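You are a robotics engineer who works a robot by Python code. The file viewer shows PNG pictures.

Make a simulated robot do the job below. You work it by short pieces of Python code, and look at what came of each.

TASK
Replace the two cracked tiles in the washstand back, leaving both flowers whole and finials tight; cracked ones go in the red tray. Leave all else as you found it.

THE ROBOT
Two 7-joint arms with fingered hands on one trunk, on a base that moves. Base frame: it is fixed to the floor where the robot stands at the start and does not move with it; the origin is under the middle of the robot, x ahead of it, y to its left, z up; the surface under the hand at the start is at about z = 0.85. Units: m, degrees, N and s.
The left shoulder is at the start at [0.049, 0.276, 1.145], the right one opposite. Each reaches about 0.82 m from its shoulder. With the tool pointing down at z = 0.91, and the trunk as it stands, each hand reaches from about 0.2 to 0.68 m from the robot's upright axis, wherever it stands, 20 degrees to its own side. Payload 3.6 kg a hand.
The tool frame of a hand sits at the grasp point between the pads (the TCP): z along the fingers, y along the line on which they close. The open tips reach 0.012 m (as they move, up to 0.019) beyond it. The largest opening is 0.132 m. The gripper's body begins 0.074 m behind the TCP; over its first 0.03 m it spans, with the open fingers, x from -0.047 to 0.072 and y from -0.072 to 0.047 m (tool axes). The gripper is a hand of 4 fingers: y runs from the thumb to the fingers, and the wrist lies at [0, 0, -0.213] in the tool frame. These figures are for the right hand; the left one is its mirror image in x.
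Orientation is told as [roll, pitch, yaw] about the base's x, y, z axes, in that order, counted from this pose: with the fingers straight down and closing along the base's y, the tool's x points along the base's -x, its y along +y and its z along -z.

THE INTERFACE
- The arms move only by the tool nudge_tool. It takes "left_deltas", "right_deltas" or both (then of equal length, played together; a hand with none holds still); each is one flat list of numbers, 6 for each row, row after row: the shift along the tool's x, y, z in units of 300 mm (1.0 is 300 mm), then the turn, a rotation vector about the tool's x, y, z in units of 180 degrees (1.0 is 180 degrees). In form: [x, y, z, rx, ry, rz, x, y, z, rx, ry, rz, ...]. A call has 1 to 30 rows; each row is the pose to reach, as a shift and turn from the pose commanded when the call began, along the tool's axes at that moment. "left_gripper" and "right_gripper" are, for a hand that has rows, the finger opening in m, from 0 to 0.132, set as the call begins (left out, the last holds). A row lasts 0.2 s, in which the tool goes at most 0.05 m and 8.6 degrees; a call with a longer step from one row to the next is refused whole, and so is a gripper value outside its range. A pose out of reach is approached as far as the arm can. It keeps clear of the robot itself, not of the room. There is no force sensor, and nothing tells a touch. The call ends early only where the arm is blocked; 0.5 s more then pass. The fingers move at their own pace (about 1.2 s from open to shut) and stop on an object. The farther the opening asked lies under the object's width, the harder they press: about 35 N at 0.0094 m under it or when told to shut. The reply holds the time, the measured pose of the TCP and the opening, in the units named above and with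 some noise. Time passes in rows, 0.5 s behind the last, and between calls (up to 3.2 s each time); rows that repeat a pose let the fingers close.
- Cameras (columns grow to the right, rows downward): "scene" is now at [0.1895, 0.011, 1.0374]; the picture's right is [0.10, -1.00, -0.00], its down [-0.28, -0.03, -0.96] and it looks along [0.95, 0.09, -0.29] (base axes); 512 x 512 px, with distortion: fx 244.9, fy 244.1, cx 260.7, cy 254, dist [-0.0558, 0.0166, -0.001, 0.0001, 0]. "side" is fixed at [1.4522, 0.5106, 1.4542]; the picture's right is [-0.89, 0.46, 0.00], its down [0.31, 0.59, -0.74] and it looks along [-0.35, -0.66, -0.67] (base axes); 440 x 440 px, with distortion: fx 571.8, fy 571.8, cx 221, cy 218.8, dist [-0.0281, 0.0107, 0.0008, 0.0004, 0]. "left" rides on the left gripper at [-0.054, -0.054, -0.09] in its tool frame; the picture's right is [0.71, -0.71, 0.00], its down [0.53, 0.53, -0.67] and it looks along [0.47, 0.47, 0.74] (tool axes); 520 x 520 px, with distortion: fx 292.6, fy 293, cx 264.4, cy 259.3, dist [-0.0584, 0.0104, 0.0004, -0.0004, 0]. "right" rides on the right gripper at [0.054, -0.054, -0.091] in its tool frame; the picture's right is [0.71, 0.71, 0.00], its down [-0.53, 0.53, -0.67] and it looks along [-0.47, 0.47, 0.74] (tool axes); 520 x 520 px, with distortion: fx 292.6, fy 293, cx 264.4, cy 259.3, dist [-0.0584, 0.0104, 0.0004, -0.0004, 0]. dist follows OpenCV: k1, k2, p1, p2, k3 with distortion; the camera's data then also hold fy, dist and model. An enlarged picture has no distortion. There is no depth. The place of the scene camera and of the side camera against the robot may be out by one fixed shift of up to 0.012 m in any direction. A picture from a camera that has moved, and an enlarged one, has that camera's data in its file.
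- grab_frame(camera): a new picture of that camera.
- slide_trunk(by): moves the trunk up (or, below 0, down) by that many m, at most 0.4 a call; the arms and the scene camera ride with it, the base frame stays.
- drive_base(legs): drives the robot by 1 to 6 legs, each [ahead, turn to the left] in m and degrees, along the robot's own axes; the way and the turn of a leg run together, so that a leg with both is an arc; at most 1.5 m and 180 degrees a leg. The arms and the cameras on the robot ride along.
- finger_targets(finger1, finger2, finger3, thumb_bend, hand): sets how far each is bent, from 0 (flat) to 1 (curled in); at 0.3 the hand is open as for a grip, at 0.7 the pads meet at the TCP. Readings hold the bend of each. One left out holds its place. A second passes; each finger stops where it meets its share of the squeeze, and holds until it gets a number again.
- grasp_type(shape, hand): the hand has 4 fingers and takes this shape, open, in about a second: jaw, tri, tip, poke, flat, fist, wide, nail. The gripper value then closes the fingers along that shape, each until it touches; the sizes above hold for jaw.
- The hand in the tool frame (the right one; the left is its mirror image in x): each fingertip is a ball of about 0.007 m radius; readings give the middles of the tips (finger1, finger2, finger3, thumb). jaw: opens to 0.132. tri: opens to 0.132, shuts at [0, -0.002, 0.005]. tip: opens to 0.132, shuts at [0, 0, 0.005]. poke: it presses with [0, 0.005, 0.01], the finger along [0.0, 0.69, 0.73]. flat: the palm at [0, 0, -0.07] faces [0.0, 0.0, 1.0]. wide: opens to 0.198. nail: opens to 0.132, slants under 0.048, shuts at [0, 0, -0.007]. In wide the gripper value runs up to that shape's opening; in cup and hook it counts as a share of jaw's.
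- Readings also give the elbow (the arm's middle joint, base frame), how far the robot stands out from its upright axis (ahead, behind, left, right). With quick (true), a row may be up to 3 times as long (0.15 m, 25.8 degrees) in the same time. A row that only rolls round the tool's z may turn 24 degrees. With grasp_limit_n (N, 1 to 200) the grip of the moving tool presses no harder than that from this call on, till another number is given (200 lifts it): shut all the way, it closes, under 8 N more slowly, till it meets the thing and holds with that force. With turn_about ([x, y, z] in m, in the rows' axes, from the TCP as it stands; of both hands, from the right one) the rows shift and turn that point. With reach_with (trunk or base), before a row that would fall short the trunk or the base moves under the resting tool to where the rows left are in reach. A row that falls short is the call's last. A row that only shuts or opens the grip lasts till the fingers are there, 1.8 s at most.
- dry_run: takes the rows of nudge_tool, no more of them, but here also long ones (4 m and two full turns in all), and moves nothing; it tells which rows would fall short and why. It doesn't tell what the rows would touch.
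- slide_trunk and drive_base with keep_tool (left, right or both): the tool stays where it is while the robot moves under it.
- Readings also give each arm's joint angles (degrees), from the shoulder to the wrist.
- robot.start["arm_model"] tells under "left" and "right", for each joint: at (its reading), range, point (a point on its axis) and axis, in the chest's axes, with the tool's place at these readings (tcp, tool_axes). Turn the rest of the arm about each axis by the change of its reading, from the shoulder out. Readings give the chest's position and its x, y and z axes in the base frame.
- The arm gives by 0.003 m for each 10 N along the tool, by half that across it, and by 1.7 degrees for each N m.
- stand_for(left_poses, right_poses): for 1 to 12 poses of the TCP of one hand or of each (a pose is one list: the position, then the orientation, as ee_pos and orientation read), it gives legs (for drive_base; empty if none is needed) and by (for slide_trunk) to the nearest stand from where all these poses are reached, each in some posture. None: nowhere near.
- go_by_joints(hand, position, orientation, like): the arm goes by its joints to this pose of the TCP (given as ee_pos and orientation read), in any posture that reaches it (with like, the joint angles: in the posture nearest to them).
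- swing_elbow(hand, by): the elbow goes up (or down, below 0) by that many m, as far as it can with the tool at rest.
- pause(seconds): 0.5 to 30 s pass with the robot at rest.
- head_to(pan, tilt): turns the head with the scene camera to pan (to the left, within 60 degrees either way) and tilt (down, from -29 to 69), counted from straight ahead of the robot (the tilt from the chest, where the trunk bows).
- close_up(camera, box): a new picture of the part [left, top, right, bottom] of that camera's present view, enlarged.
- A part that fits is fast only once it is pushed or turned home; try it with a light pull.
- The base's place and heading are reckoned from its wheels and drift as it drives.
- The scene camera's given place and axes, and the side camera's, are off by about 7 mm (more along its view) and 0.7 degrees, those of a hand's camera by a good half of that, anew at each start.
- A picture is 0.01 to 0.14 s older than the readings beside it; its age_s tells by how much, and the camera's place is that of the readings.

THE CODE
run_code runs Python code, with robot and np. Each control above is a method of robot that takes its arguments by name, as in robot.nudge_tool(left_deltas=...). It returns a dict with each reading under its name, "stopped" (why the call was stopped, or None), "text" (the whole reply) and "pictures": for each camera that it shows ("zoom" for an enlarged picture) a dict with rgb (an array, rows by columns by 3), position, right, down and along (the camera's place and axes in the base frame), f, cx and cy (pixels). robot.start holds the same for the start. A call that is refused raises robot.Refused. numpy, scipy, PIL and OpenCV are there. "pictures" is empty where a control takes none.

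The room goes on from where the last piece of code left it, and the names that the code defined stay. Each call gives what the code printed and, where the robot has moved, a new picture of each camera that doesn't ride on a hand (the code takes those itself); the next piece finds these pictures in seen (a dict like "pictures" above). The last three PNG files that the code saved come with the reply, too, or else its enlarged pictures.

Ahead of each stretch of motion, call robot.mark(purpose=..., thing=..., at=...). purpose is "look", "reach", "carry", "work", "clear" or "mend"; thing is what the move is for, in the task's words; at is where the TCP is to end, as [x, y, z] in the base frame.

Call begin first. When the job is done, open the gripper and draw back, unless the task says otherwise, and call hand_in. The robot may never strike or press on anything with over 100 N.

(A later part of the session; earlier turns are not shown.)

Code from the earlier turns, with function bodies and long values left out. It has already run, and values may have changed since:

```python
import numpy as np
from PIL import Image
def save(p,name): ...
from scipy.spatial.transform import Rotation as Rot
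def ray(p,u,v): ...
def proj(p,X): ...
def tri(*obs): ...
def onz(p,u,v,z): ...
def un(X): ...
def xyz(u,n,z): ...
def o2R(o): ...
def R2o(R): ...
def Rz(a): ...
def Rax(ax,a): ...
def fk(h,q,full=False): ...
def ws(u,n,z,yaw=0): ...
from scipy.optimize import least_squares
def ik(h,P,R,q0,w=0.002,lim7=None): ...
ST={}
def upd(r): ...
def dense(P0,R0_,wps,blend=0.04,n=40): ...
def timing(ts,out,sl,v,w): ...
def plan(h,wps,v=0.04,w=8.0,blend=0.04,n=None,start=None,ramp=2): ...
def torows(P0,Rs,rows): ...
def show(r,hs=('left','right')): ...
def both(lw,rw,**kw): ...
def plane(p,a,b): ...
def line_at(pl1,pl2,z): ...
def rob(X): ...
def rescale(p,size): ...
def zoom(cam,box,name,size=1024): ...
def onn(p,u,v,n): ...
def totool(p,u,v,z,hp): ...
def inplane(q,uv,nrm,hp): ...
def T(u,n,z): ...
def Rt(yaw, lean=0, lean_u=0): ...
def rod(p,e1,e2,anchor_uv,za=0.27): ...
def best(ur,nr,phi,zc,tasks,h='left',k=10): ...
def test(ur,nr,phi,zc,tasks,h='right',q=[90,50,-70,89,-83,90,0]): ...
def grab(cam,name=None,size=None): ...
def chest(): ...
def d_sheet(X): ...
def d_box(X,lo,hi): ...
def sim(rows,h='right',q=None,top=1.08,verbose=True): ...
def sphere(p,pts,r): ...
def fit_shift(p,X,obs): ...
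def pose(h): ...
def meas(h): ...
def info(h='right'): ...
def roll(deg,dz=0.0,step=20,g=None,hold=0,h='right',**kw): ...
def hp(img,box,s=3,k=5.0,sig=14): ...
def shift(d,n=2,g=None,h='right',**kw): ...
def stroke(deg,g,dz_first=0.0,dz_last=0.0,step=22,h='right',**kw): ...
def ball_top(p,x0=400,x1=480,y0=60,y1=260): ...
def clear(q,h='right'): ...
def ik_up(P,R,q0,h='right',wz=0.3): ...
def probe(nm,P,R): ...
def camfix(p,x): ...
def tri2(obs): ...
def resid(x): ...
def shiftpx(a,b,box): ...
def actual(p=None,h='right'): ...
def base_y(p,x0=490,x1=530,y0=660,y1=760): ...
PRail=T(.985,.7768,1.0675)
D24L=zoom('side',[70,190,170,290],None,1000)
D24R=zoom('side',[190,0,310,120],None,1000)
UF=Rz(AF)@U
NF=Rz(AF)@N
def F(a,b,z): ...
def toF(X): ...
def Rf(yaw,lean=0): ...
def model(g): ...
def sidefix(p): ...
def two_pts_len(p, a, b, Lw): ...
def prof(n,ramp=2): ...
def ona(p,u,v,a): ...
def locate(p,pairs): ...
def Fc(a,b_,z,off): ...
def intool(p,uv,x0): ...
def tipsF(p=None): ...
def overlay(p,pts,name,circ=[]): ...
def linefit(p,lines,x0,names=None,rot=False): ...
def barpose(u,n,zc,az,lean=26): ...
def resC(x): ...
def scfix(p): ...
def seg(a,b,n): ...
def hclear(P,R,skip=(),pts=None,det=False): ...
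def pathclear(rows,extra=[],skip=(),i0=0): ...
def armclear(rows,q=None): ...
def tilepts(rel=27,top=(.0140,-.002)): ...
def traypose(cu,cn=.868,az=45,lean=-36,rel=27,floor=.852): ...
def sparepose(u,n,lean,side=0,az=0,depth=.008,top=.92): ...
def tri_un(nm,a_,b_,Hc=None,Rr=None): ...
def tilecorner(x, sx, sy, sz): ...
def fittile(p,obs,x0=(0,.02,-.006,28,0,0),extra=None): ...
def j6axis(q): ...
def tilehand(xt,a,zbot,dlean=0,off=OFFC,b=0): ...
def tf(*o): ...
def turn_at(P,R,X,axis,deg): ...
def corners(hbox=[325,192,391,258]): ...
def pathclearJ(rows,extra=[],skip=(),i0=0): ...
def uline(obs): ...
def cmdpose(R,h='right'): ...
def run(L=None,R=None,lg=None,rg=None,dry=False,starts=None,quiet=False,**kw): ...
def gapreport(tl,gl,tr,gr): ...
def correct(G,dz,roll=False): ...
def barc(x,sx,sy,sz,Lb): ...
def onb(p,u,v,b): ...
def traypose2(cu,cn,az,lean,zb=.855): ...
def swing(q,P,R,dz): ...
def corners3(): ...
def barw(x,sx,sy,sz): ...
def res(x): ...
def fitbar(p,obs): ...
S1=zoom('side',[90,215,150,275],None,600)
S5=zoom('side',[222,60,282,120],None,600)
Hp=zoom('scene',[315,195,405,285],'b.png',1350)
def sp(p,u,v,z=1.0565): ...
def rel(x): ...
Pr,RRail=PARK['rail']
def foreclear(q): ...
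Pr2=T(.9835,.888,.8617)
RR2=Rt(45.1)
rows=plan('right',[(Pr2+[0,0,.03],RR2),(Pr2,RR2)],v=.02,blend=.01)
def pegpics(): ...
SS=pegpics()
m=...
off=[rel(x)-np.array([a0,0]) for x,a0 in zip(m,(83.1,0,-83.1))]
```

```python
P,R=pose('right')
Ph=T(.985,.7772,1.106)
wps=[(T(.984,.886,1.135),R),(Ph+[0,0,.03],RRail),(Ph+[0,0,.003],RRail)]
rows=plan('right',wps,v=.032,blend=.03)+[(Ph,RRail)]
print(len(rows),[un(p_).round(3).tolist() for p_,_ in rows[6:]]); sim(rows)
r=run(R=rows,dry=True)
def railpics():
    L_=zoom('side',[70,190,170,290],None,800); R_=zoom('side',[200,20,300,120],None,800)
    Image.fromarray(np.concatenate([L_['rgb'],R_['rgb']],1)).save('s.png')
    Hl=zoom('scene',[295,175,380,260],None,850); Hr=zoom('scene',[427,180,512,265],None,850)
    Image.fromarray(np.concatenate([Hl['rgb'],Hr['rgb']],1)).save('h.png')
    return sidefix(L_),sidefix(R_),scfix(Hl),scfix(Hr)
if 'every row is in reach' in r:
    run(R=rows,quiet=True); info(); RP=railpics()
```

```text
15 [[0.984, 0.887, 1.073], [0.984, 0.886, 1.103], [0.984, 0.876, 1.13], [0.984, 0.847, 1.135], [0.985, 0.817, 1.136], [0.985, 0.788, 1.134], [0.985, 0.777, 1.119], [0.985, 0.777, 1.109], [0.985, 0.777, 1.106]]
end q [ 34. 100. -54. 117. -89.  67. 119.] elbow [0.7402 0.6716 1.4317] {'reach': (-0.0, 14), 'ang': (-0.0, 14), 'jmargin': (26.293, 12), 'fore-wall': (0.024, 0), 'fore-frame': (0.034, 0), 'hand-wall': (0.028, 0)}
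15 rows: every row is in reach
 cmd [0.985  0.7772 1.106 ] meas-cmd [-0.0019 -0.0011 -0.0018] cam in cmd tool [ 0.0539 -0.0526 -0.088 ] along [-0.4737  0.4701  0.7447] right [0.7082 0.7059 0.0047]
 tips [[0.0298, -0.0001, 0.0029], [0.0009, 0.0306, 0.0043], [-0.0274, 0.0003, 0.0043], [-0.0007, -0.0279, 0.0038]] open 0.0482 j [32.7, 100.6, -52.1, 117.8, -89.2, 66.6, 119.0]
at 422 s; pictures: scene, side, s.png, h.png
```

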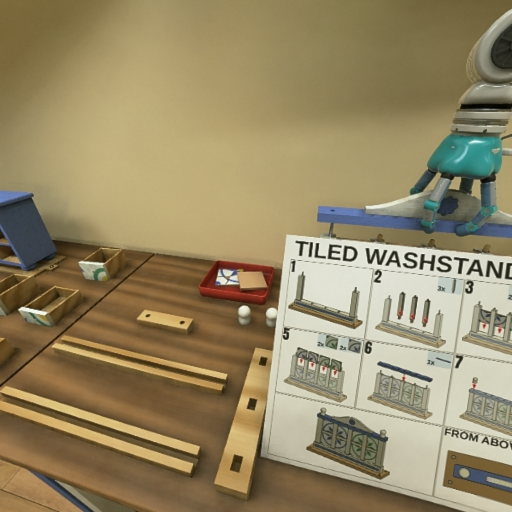

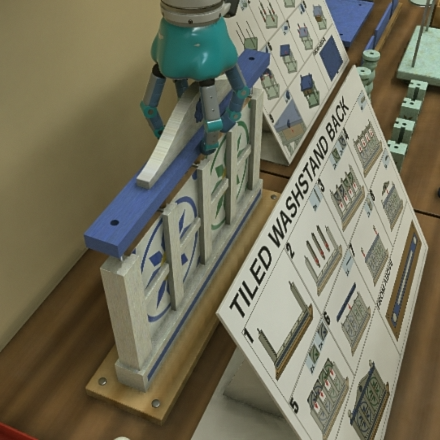

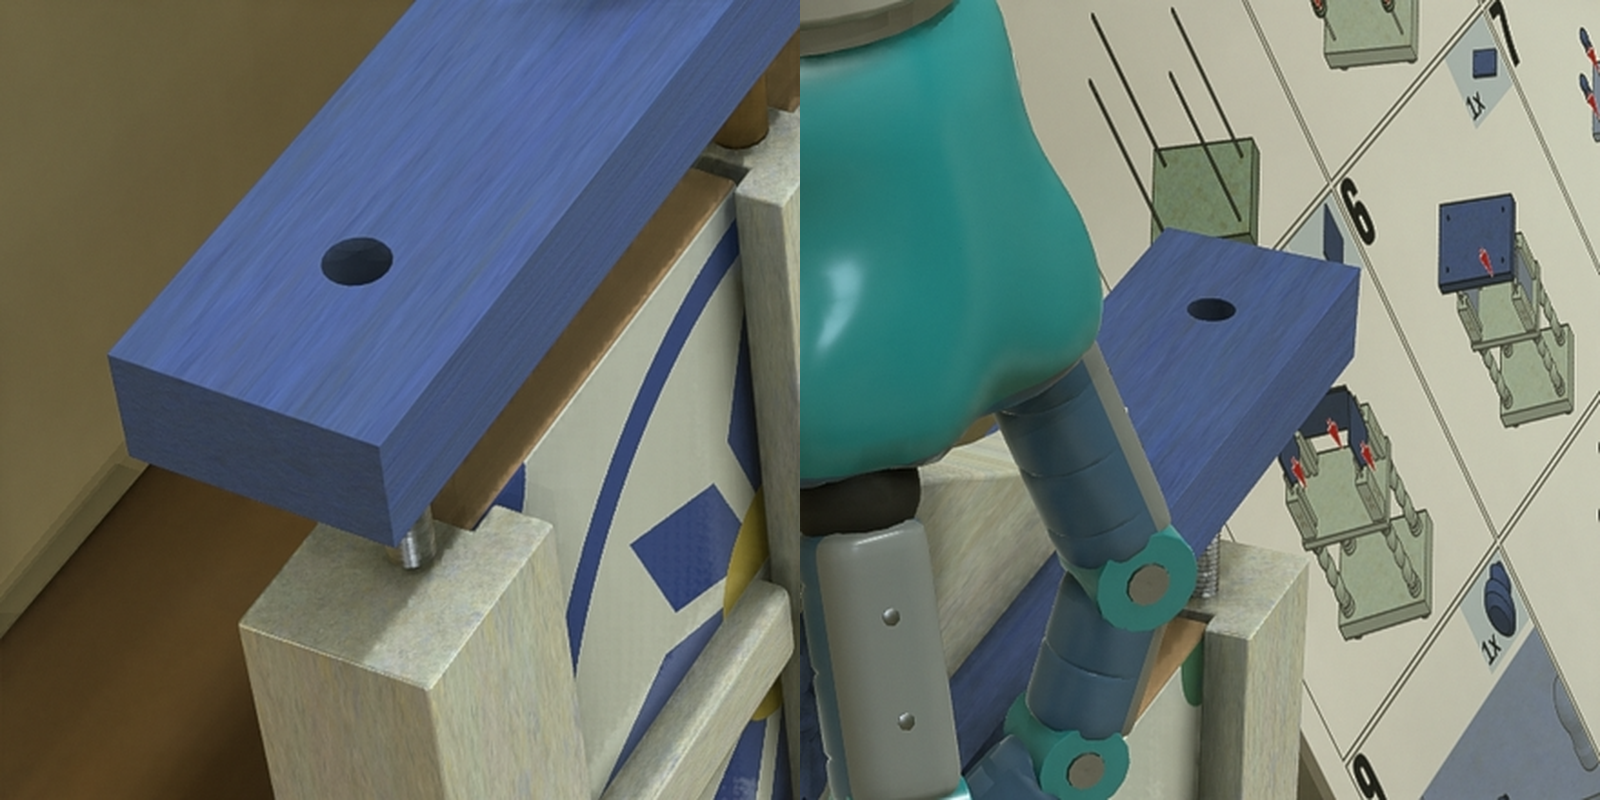

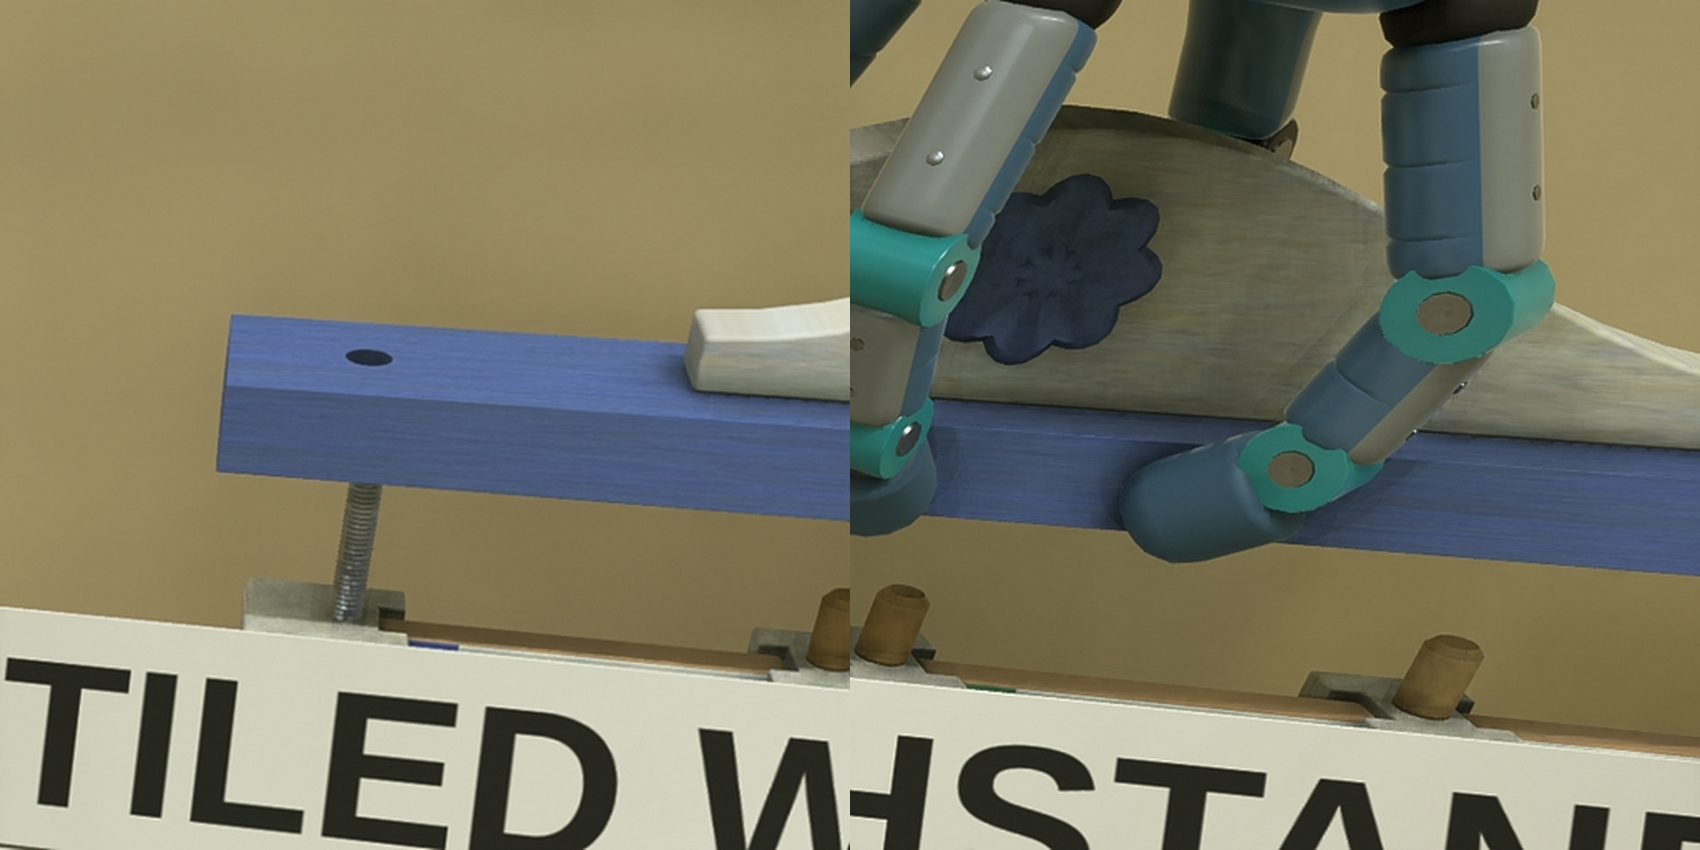

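```python
sl,e=tf((sidefix(S1),280,235),(scfix(Hp),256,404)); print('left stud top',sl.round(4),e)
slb,e=tf((sidefix(S1),313,440),(scfix(Hp),226,612)); print('left stud base',slb.round(4),e)
sr=toF(onz(sidefix(S5),288,155,sl[2])); srb=toF(onz(sidefix(S5),283,337,slb[2])); print('right stud',sr.round(4),srb.round(4),'span',sl[0]-sr[0],slb[0]-srb[0])
def railpt(x,p):
    Q=Rot.from_euler('xyz',x[3:6],degrees=True).as_matrix(); return F(*(np.array(x[:3])+Q@np.array(p)))
LR,WR,TR=.190,.017,.016
KP=dict(hl=(.1664,0,TR),hr=(-.1664,0,TR),tbl=(LR,WR,TR),tfl=(LR,-WR,TR),bbl=(LR,WR,0),bfl=(LR,-WR,0),tbr=(-LR,WR,TR),tfr=(-LR,-WR,TR),bfr=(-LR,-WR,0))
def fitrail(obs,lines,x0=(0,0,1.09,0,0,0)):
    def res(x):
        o=[proj(p,railpt(x,KP[k]))[0]-np.array(uv) for p,k,uv in obs]
        for p,(k1,k2),uv in lines:
            A_,B_=railpt(x,KP[k1]),railpt(x,KP[k2]); o_,d_=ray(p,*uv); m_=np.cross(A_-o_,B_-o_); m_/=np.linalg.norm(m_); o.append(np.array([(m_@d_)/np.linalg.norm(d_)*p['f']]))
        return np.concatenate(o)
    s=least_squares(res,x0,x_scale=[1e-3]*3+[1]*3); x=s.x
    hl,hr=toF(railpt(x,(.1664,0,0))),toF(railpt(x,(-.1664,0,0)))
    print('pose',x[:3].round(4),x[3:].round(2),'res',res(x).round(1)); print('hole L',hl.round(4),'hole R',hr.round(4)); return x,hl,hr
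L_,R_,Hl,Hr=RP
x,hl,hr=fitrail([(L_,'hl',(356,261)),(L_,'tbl',(107,355)),(L_,'tfl',(380,446)),(L_,'bbl',(129,456)),(L_,'bfl',(394,546)),(R_,'hr',(411,310)),(R_,'tbr',(365,227)),(R_,'tfr',(560,268)),(R_,'bfr',(554,356)),
 (Hl,'hl',(369,357)),(Hl,'tbl',(232,315)),(Hl,'tfl',(226,386)),(Hl,'bfl',(217,470))],[(Hl,('bfl','bfr'),(849,520)),(Hr,('bfl','bfr'),(100,517)),(Hr,('bfl','bfr'),(849,576))])
print('L',((hl-sl)*1000).round(1),'R',((hr-sr)*1000).round(1))
Image.fromarray(np.concatenate([np.array(Image.fromarray(D24L['rgb']).resize((800,800))),np.array(Image.fromarray(D24R['rgb']).resize((800,800)))],1)).save('a.png'); print(D24L['rgb'].shape,D24R['rgb'].shape)
```

```text
left stud top [ 0.167  -0.0009  1.0839] 0.0002
left stud base [ 0.1665 -0.0002  1.0564] 0.0001
right stud [-0.1645 -0.0009  1.0839] [-0.1658 -0.0006  1.0564] span 0.3314714263355124 0.33236838891451725
pose [ 0.0031 -0.0014  1.0913] [ 0.68  0.41 -0.15] res [ 0.7 -2.4 -2.4 -2.1 -0.5 -2.5 -1.3  1.6  3.   2.2 -1.1 -1.7 -0.1 -0.6
  0.3 -2.5  0.   0.2 -0.2  0.9 -0.7 -0.3 -1.  -2.5 -2.4  1.9 -3.1 -3.4
 -4.3]
hole L [ 0.1695 -0.0018  1.0901] hole R [-0.1633 -0.0009  1.0925]
L [ 2.5 -0.9  6.3] R [ 1.2 -0.1  8.6]
(1000, 1000, 3) (1000, 1000, 3)
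at 422 s; pictures: a.png
```

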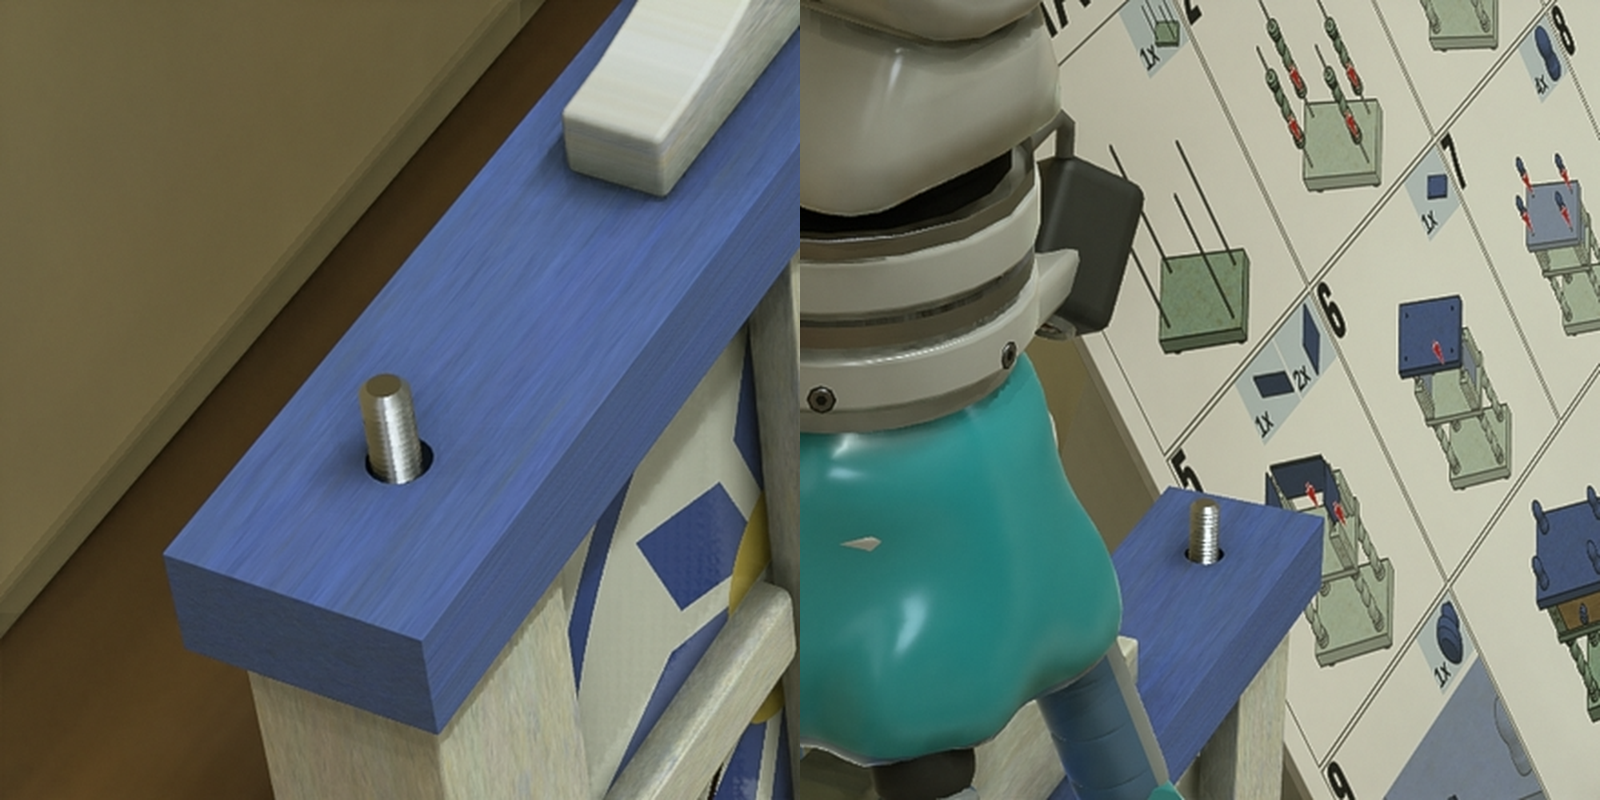

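```python
ZT=1.0564
def fitseated():
    Lr,Rr_=sidefix(D24L),sidefix(D24R)
    obs=[(Lr,'hl',(399,459)),(Lr,'tbl',(163,553)),(Lr,'tfl',(422,640)),(Lr,'bbl',(185,649)),(Lr,'bfl',(439,736)),(Rr_,'hr',(405,554)),(Rr_,'tbr',(368,487)),(Rr_,'tfr',(523,517))]
    def res(y):
        x=[y[0],y[1],ZT,0,0,y[2]]; return np.concatenate([proj(p,railpt(x,KP[k]))[0]-(np.array(uv)+.5)*1.25+.5 for p,k,uv in obs])
    s=least_squares(res,[0,0,0],x_scale=[1e-3,1e-3,1]); print('seated',s.x.round(4),res(s.x).round(1)); x=[s.x[0],s.x[1],ZT,0,0,s.x[2]]
    return toF(railpt(x,(.1664,0,0))),toF(railpt(x,(-.1664,0,0)))
TL,TRr=fitseated(); print(TL.round(4),TRr.round(4))
REF=dict(post=onz(L_,239,626,ZT),m1=onz(sidefix(SS[1]),124,298,ZT),m3=onz(sidefix(SS[3]),157,275,ZT),stud=F(*slb[:2],ZT))
def trim(obs):
    def res(d):
        o=[]
        for p,k,uv in obs:
            q=dict(p); q['position']=p['position']+d[0]*UF+np.array([0,0,d[1]]); o.append(proj(q,REF[k])[0]-np.array(uv))
        return np.concatenate(o)
    s=least_squares(res,[0,0],x_scale=1e-3); print('scene trim',(s.x*1000).round(2),res(s.x).round(1)); return s.x[0]*UF+np.array([0,0,s.x[1]])
def moved(p,d): q=dict(p); q['position']=p['position']+d; return q
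dtr=trim([(Hl,'post',(247,578)),(Hl,'m1',(752,628)),(Hr,'m3',(463,672))])
Hl2,Hr2=moved(Hl,dtr),moved(Hr,dtr)
x,hl,hr=fitrail([(L_,'hl',(356,261)),(L_,'tbl',(107,355)),(L_,'tfl',(380,446)),(L_,'bbl',(129,456)),(L_,'bfl',(394,546)),(R_,'hr',(411,310)),(R_,'tbr',(365,227)),(R_,'tfr',(560,268)),(R_,'bfr',(554,356)),
 (Hl2,'hl',(369,357)),(Hl2,'tbl',(232,315)),(Hl2,'tfl',(226,386)),(Hl2,'bfl',(217,470))],[(Hl2,('bfl','bfr'),(849,520)),(Hr2,('bfl','bfr'),(100,517)),(Hr2,('bfl','bfr'),(849,576))])
print('vs seated: L',((hl-TL)*1000).round(1),'R',((hr-TRr)*1000).round(1)); print('vs studs L',((hl-sl)*1000).round(1),'R',((hr-sr)*1000).round(1))
```

```text
seated [ 0.0004 -0.0008 -0.1258] [ 1.5 -0.7 -2.2 -0.4  1.5  0.3 -2.5  0.5  1.1  1.3 -1.3 -0.8 -0.2 -2.7
  2.4 -0.6]
[ 0.1668 -0.0012  1.0564] [-0.166  -0.0004  1.0564]
scene trim [ 0.14 -0.26] [-1.4 -1.  -0.  -0.2  1.2  1.5]
pose [ 0.003  -0.0013  1.0913] [ 0.77  0.42 -0.15] res [ 0.7 -1.7 -2.3 -1.5 -0.4 -1.6 -1.4  2.   2.9  3.  -1.  -1.5 -0.  -0.6
  0.4 -2.1 -0.   0.5  0.9  0.2  0.3 -1.1  0.  -3.  -1.4  1.3 -2.4 -2.7
 -3.5]
hole L [ 0.1694 -0.0018  1.09  ] hole R [-0.1633 -0.0009  1.0925]
vs seated: L [ 2.6 -0.6 33.6] R [ 2.6 -0.5 36.1]
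vs studs L [ 2.5 -0.9  6.1] R [ 1.1 -0.   8.6]
at 422 s; pictures: none, as the robot has not moved
```

```python
P,R=pose('right'); tipsF(); P1=P-.0021*UF+.0005*NF
run(R=[(P1+[0,0,-.0015],R),(P1+[0,0,-.0042],R)],quiet=True); tipsF(); RP=railpics()
```

```text
TCP [ 0.0011 -0.0009  1.1036] tips [[-0.0202, -0.0217, 1.1006], [0.022, -0.0232, 1.0992], [0.0208, 0.0182, 1.0994], [-0.018, 0.0195, 1.1]]
TCP [-0.0005 -0.0008  1.0996] tips [[-0.0217, -0.0217, 1.0966], [0.0205, -0.0231, 1.0952], [0.0192, 0.0184, 1.0954], [-0.0196, 0.0196, 1.0959]]
at 423 s; pictures: scene, side, s.png, h.png
```

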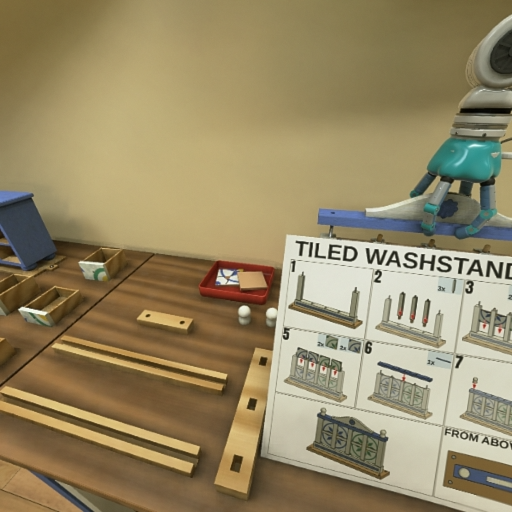

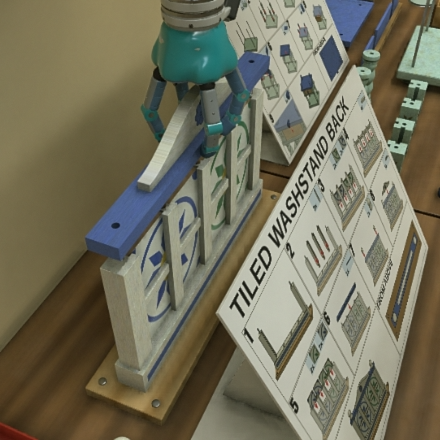

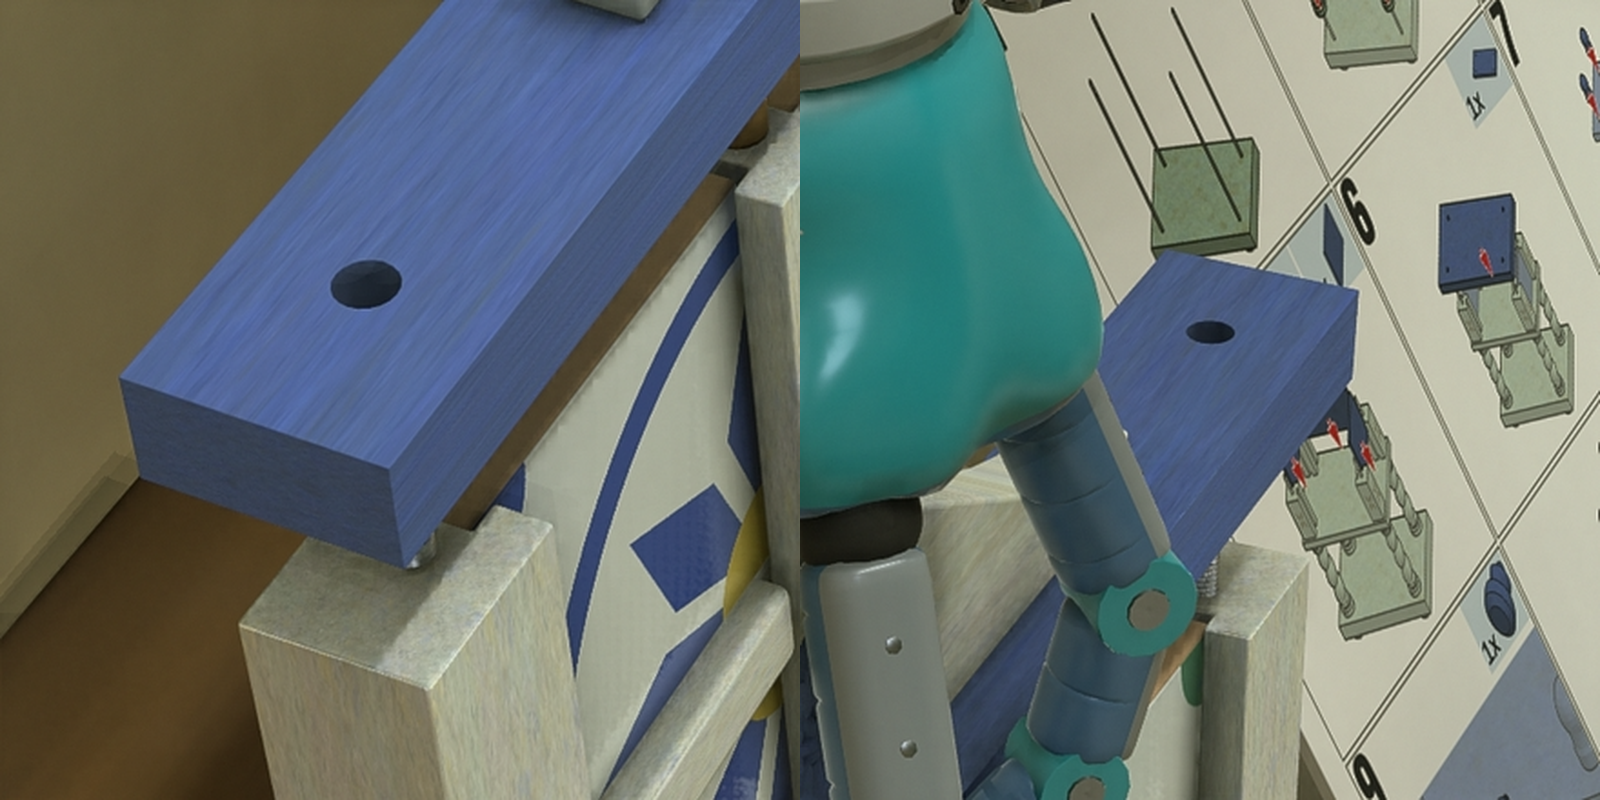

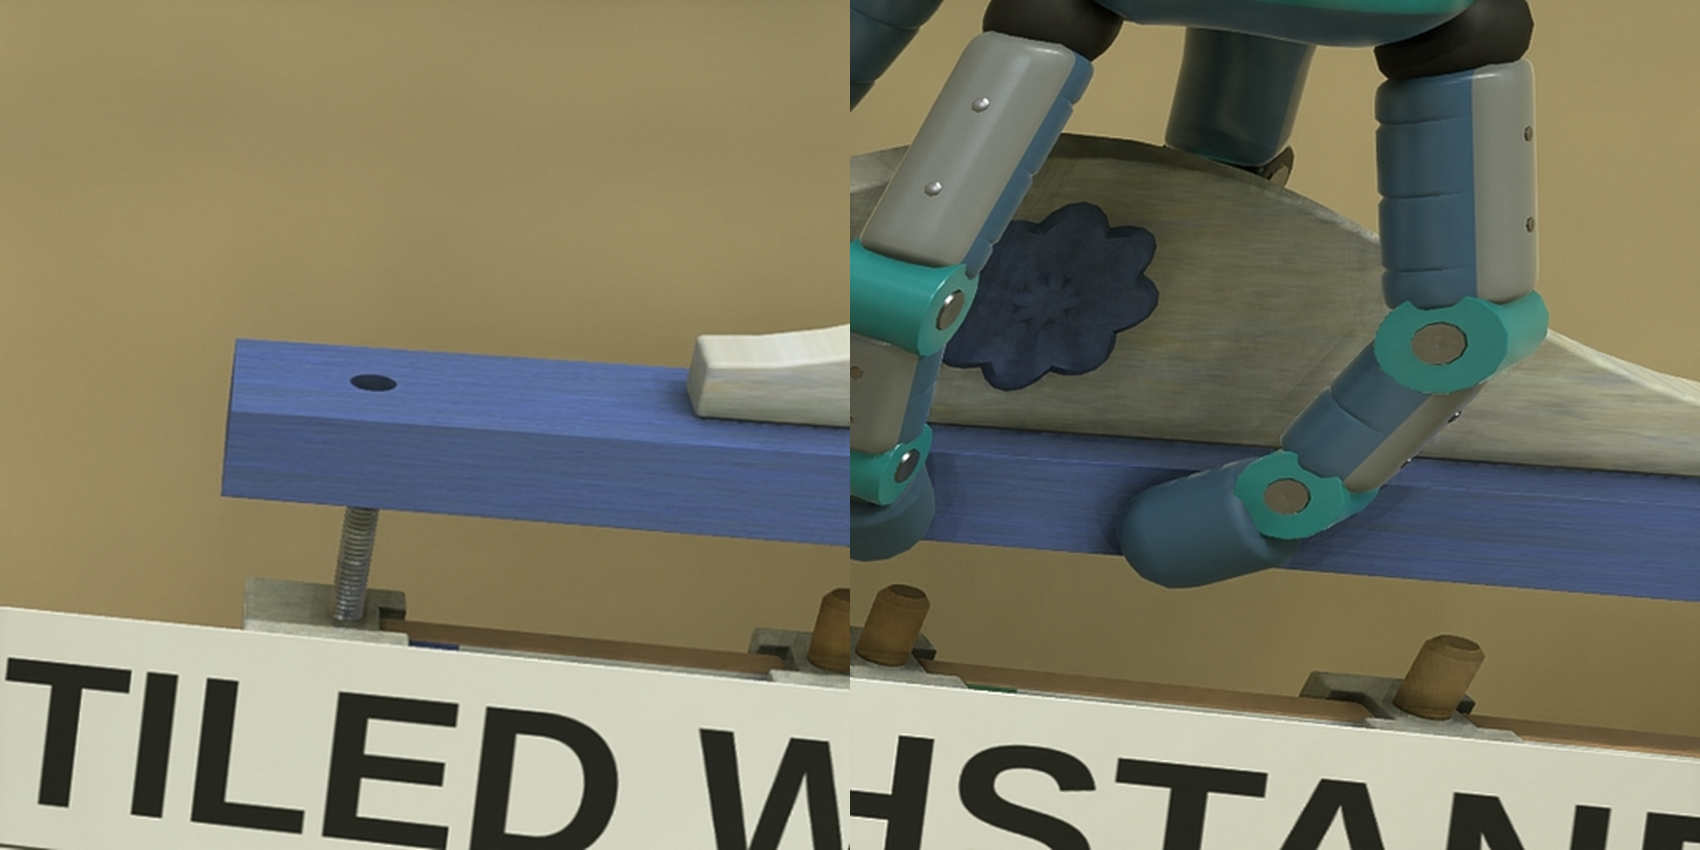

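```python
def railfit(RP,l,r_,hl_,ln,ref=((247,578),(752,628),(463,672))):
    L_,R_,Hl,Hr=RP
    dtr=trim([(Hl,'post',ref[0]),(Hl,'m1',ref[1]),(Hr,'m3',ref[2])]); Hl2,Hr2=moved(Hl,dtr),moved(Hr,dtr)
    obs=[(L_,k,uv) for k,uv in zip(('hl','tbl','tfl','bbl','bfl'),l) if uv]+[(R_,k,(uv[0]-800,uv[1])) for k,uv in zip(('hr','tbr','tfr','bfr'),r_) if uv]+[(Hl2,k,uv) for k,uv in zip(('hl','tbl','tfl','bfl'),hl_) if uv]
    lines=[(Hl2,('bfl','bfr'),(849,ln[0])),(Hr2,('bfl','bfr'),(100,ln[1])),(Hr2,('bfl','bfr'),(849,ln[2]))]
    x,hl,hr=fitrail(obs,lines); print('vs seated: L',((hl-TL)*1000).round(1),'R',((hr-TRr)*1000).round(1)); return x,hl,hr
x,hl,hr=railfit(RP,[(366,284),(119,378),(389,468),(139,477),(403,568)],[(1210,332),(1164,250),(1358,290),(1353,378)],[(373,382),(237,339),(231,410),(222,495)],(545,543,602))
```

```text
scene trim [ 0.06 -0.27] [-1.5 -1.  -0.  -0.2  1.3  1.6]
pose [ 0.0018 -0.0009  1.0867] [ 0.73  0.42 -0.18] res [-0.2 -2.1 -2.9 -2.  -0.  -1.6 -0.4  2.2  3.   1.6 -0.9 -0.9  0.3 -1.1
  0.6 -1.8 -0.6  0.1  0.5  0.4 -0.6 -0.8 -0.4 -1.4 -1.9  0.9 -2.9 -2.
 -4. ]
hole L [ 0.1682 -0.0015  1.0855] hole R [-0.1646 -0.0004  1.0879]
vs seated: L [ 1.3 -0.3 29.1] R [ 1.3  0.  31.5]
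at 423 s; pictures: none, as the robot has not moved
```

```python
P,R=pose('right'); P1=P-.0013*UF+.0001*NF
run(R=[(P1+[0,0,-.0008],R),(P1+[0,0,-.0008],R)],quiet=True)
f=toF(actual()[0]); print(f.round(4))
if abs(f[0]+.0019)<.0007 and abs(f[1]+.0006)<.0008:
    run(R=[(P1+[0,0,-z],R) for z in (.002,.004,.0062)],quiet=True)
tipsF(); RP=railpics()
```

```text
[-0.0035 -0.0001  1.098 ]
TCP [-0.0035 -0.0001  1.098 ] tips [[-0.0247, -0.0211, 1.0949], [0.0175, -0.0224, 1.0935], [0.0162, 0.019, 1.0938], [-0.0227, 0.0202, 1.0943]]
at 424 s; pictures: scene, side, s.png, h.png
```

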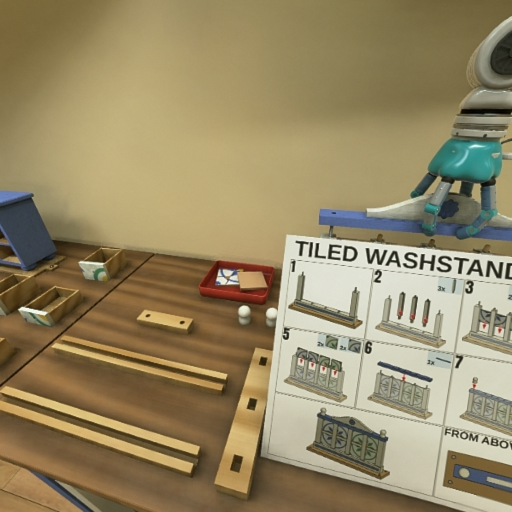

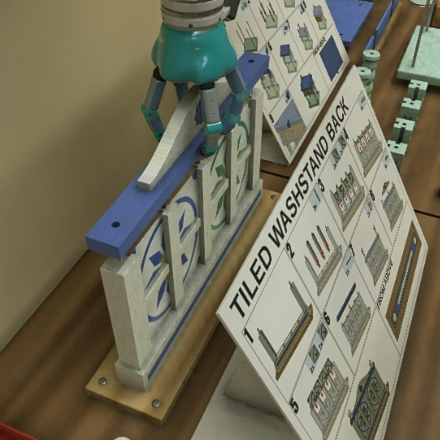

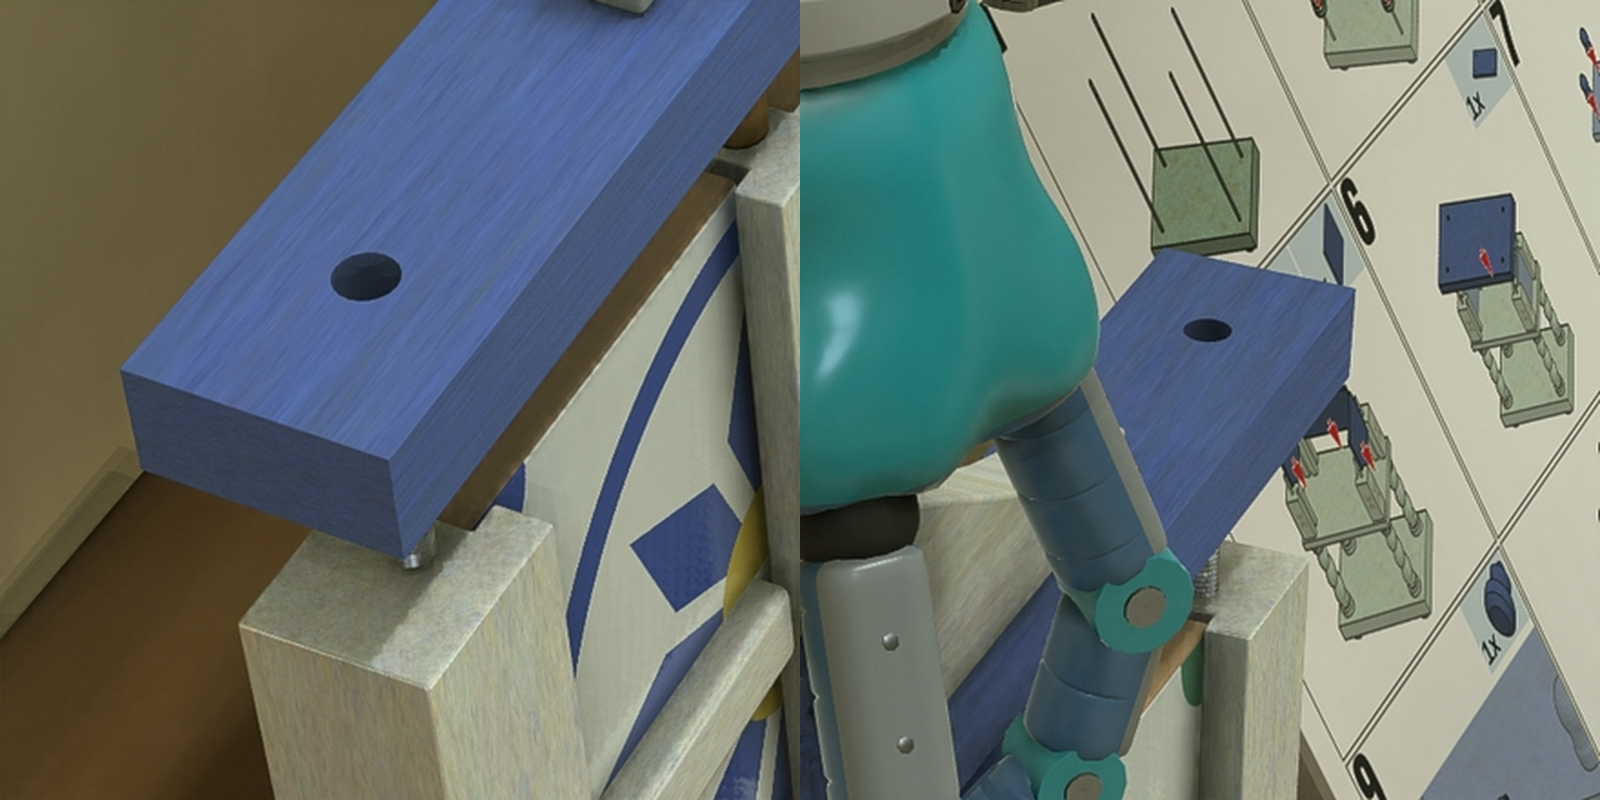

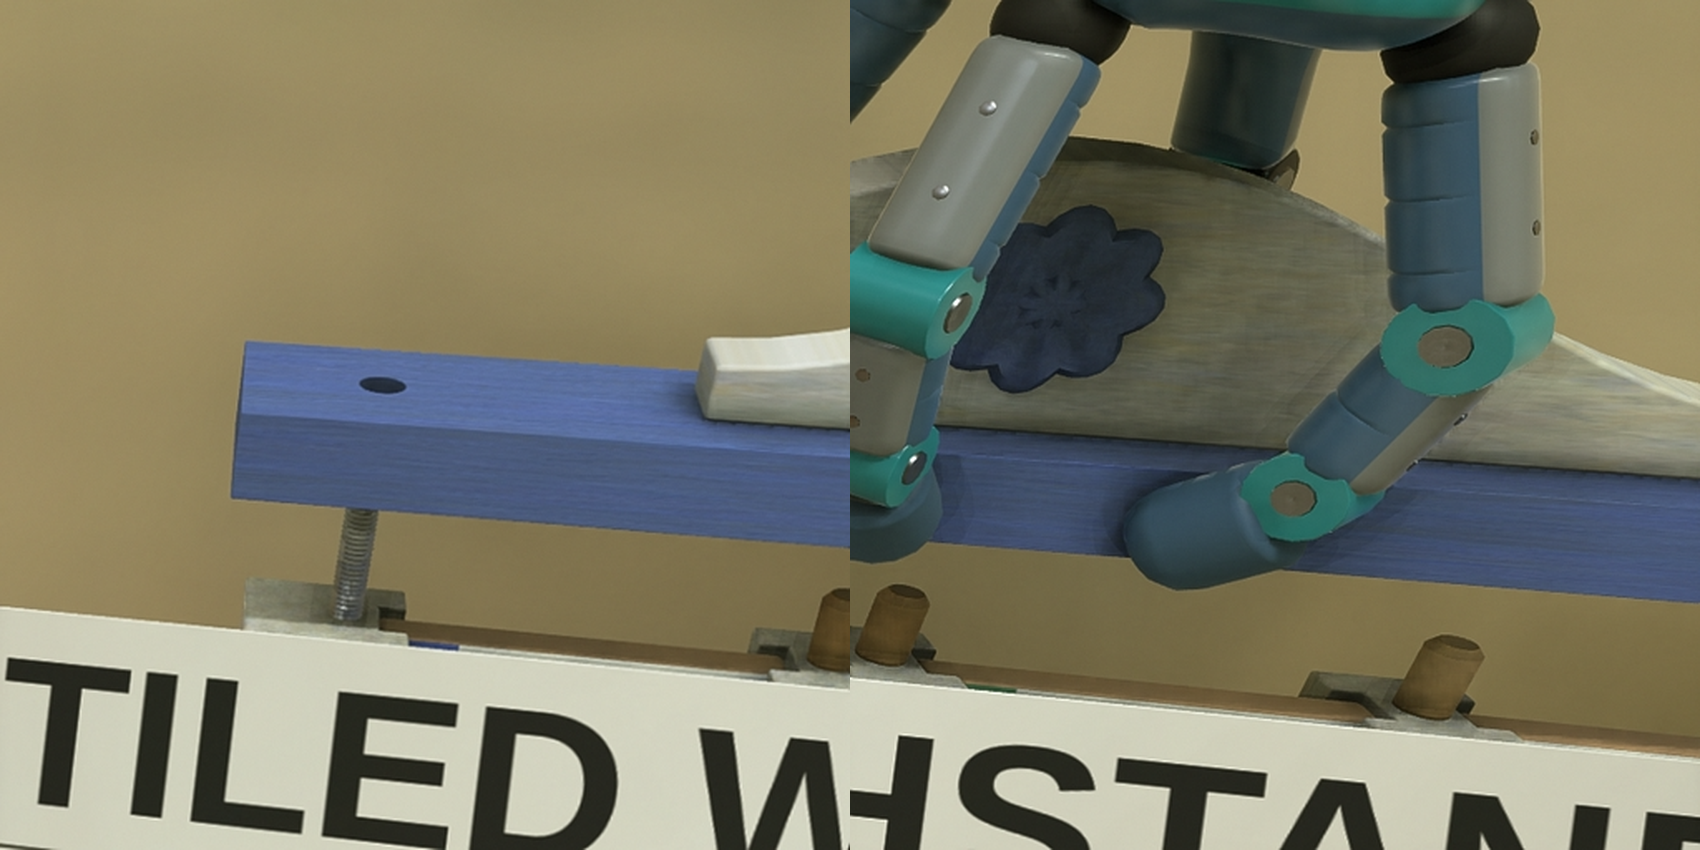

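```python
x,hl,hr=railfit(RP,[(366,276),(120,370),(389,460),(141,469),(403,559)],[(1207,330),(1162,249),(1356,289),(1350,376)],[(382,385),(246,341),(241,413),(231,497)],(547,544,603))
```

```text
scene trim [ 0.03 -0.32] [-1.6 -1.1 -0.1 -0.2  1.3  1.7]
pose [0.0001 0.0001 1.086 ] [ 0.74  0.43 -0.17] res [ 0.1 -1.4 -2.7 -1.9  0.1 -2.  -1.2  2.1  3.1  2.1 -0.3 -0.5  0.1 -1.4
 -0.1 -2.2 -0.3  0.5  0.7 -0.1 -0.4 -0.3 -0.7 -2.  -1.3  1.2 -2.3 -2.2
 -4.1]
hole L [ 0.1665 -0.0004  1.0847] hole R [-0.1663  0.0006  1.0872]
vs seated: L [-0.4  0.8 28.3] R [-0.3  1.  30.8]
at 424 s; pictures: none, as the robot has not moved
```

```python
P,R=pose('right'); P1=P+.0002*UF-.0006*NF
run(R=[(P1+[0,0,-z],R) for z in (.0003,.002,.004,.006)],quiet=True)
tipsF(); RP=railpics()
```

```text
TCP [-0.0018 -0.0001  1.0934] tips [[-0.0231, -0.0209, 1.0903], [0.019, -0.0224, 1.0889], [0.0173, 0.0186, 1.0893], [-0.0209, 0.0189, 1.0905]]
at 426 s; pictures: scene, side, s.png, h.png
```

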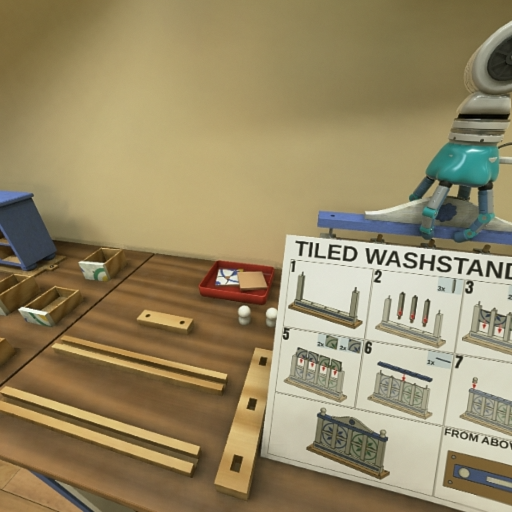

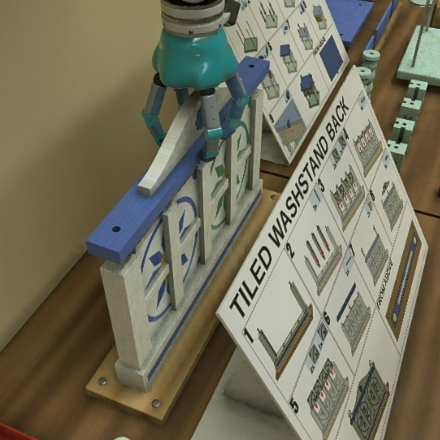

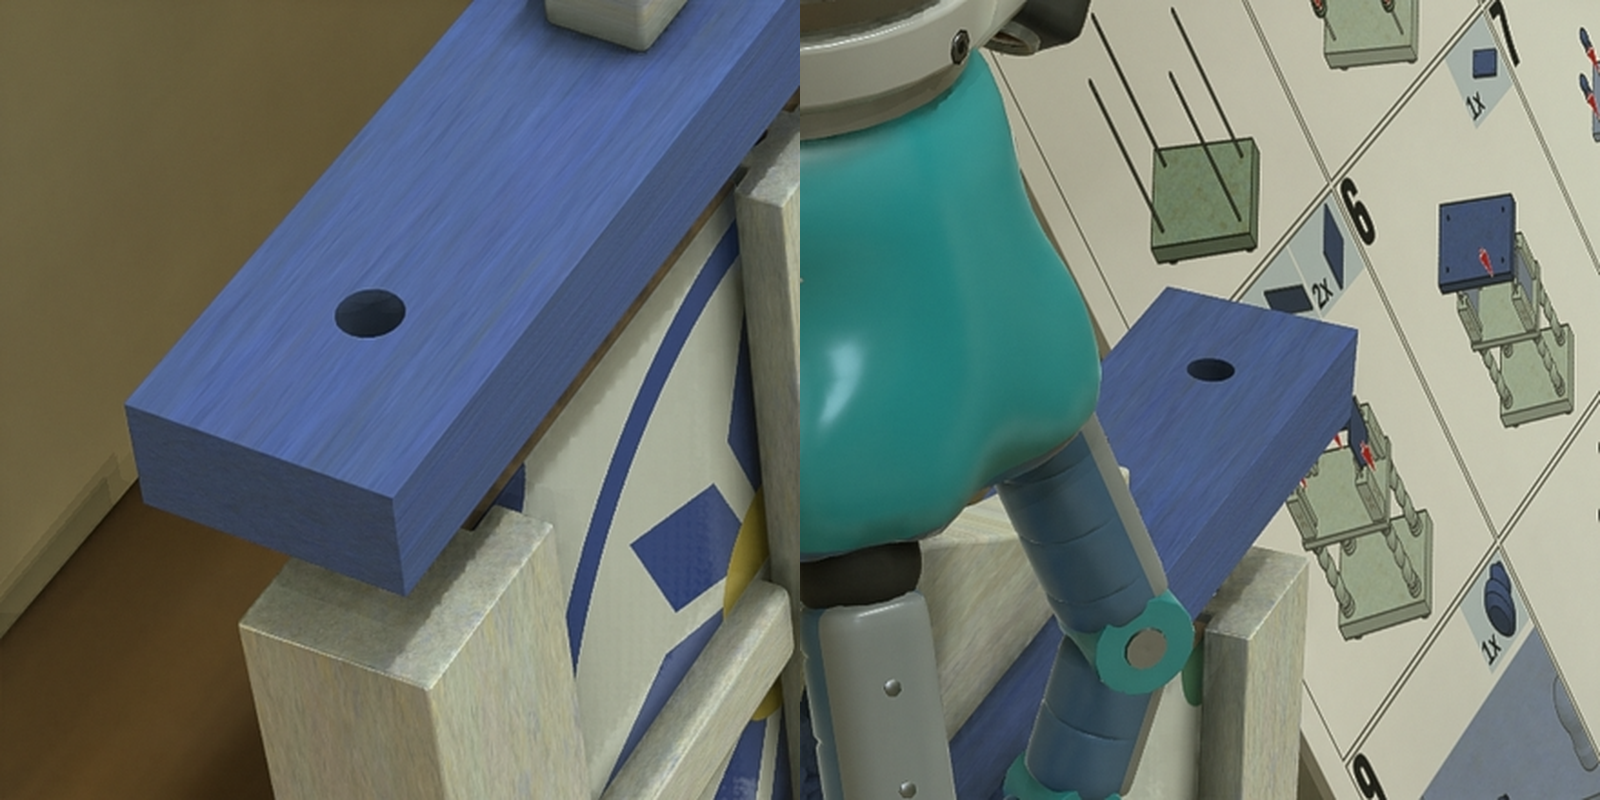

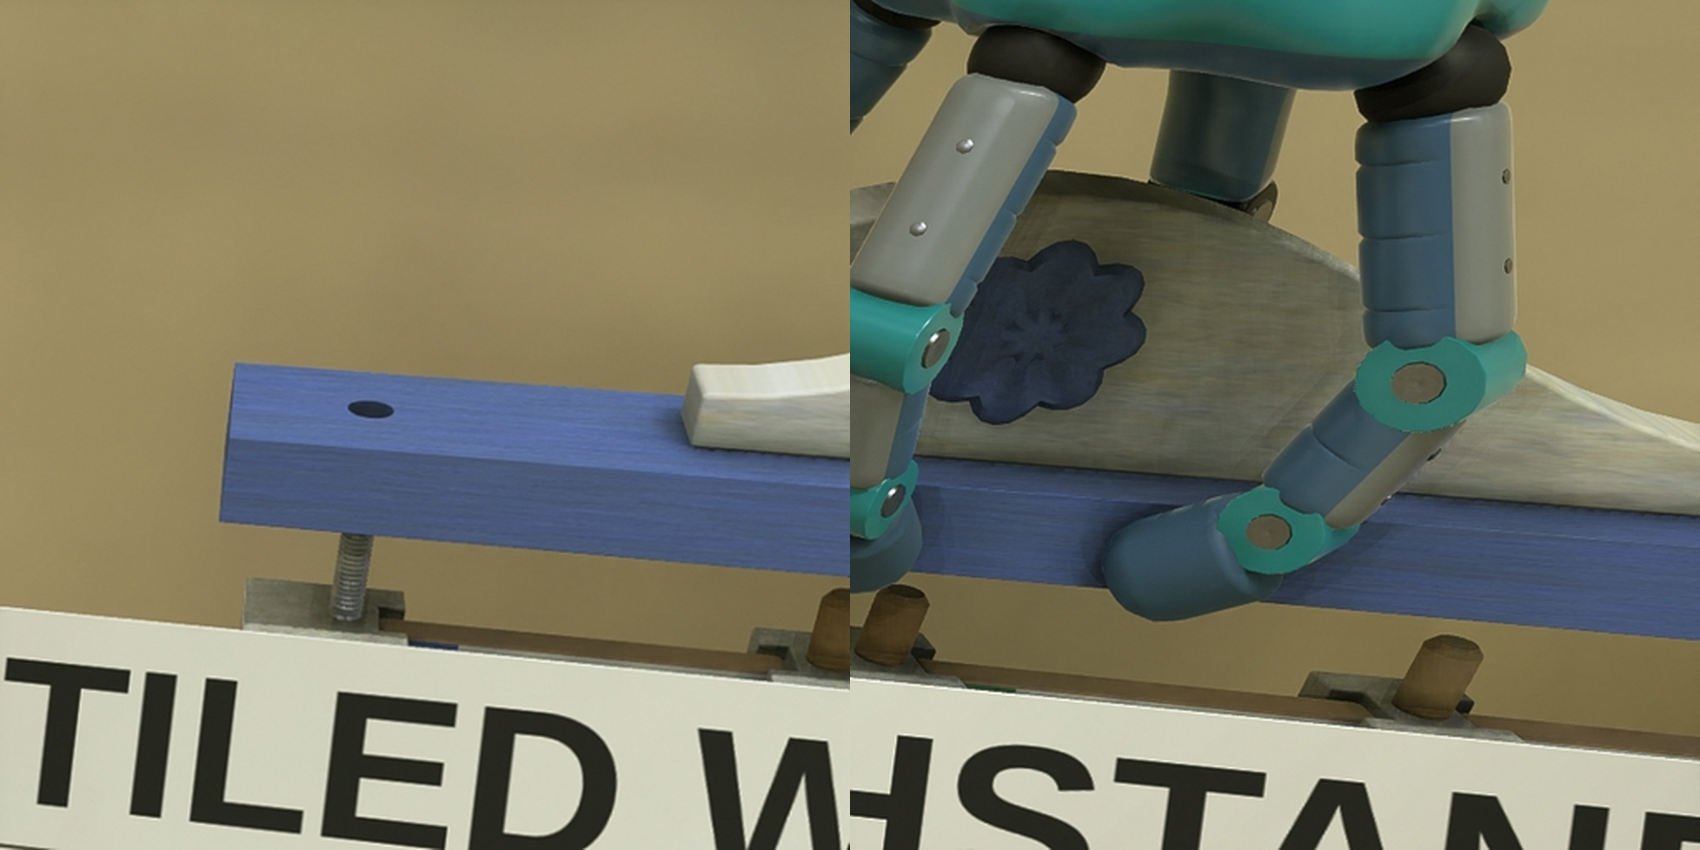

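```python
x,hl,hr=railfit(RP,[(370,313),(124,404),(393,497),(142,503),(405,597)],[(1210,369),(1167,287),(1358,328),(1352,416)],[(370,409),(235,363),(229,436),(220,521)],(576,578,640),ref=((246,578),(751,628),(463,672)))
```

```text
scene trim [ 0.05 -0.3 ] [-1.1 -1.   0.3 -0.2  0.6  1.5]
pose [ 0.0014 -0.0007  1.0809] [ 1.36  0.13 -0.06] res [-0.1 -1.7 -2.5 -1.  -0.5 -0.9  0.1  1.9  2.6  0.9  0.2 -0.5 -1.  -1.5
  0.8 -0.7 -0.5  0.   0.9 -0.2  0.3 -0.8 -0.3 -0.3 -2.   0.4 -2.2 -0.1
 -4. ]
hole L [ 0.1678 -0.0008  1.0805] hole R [-0.165  -0.0005  1.0812]
vs seated: L [ 1.   0.3 24.1] R [ 1.  -0.1 24.8]
at 426 s; pictures: none, as the robot has not moved
```

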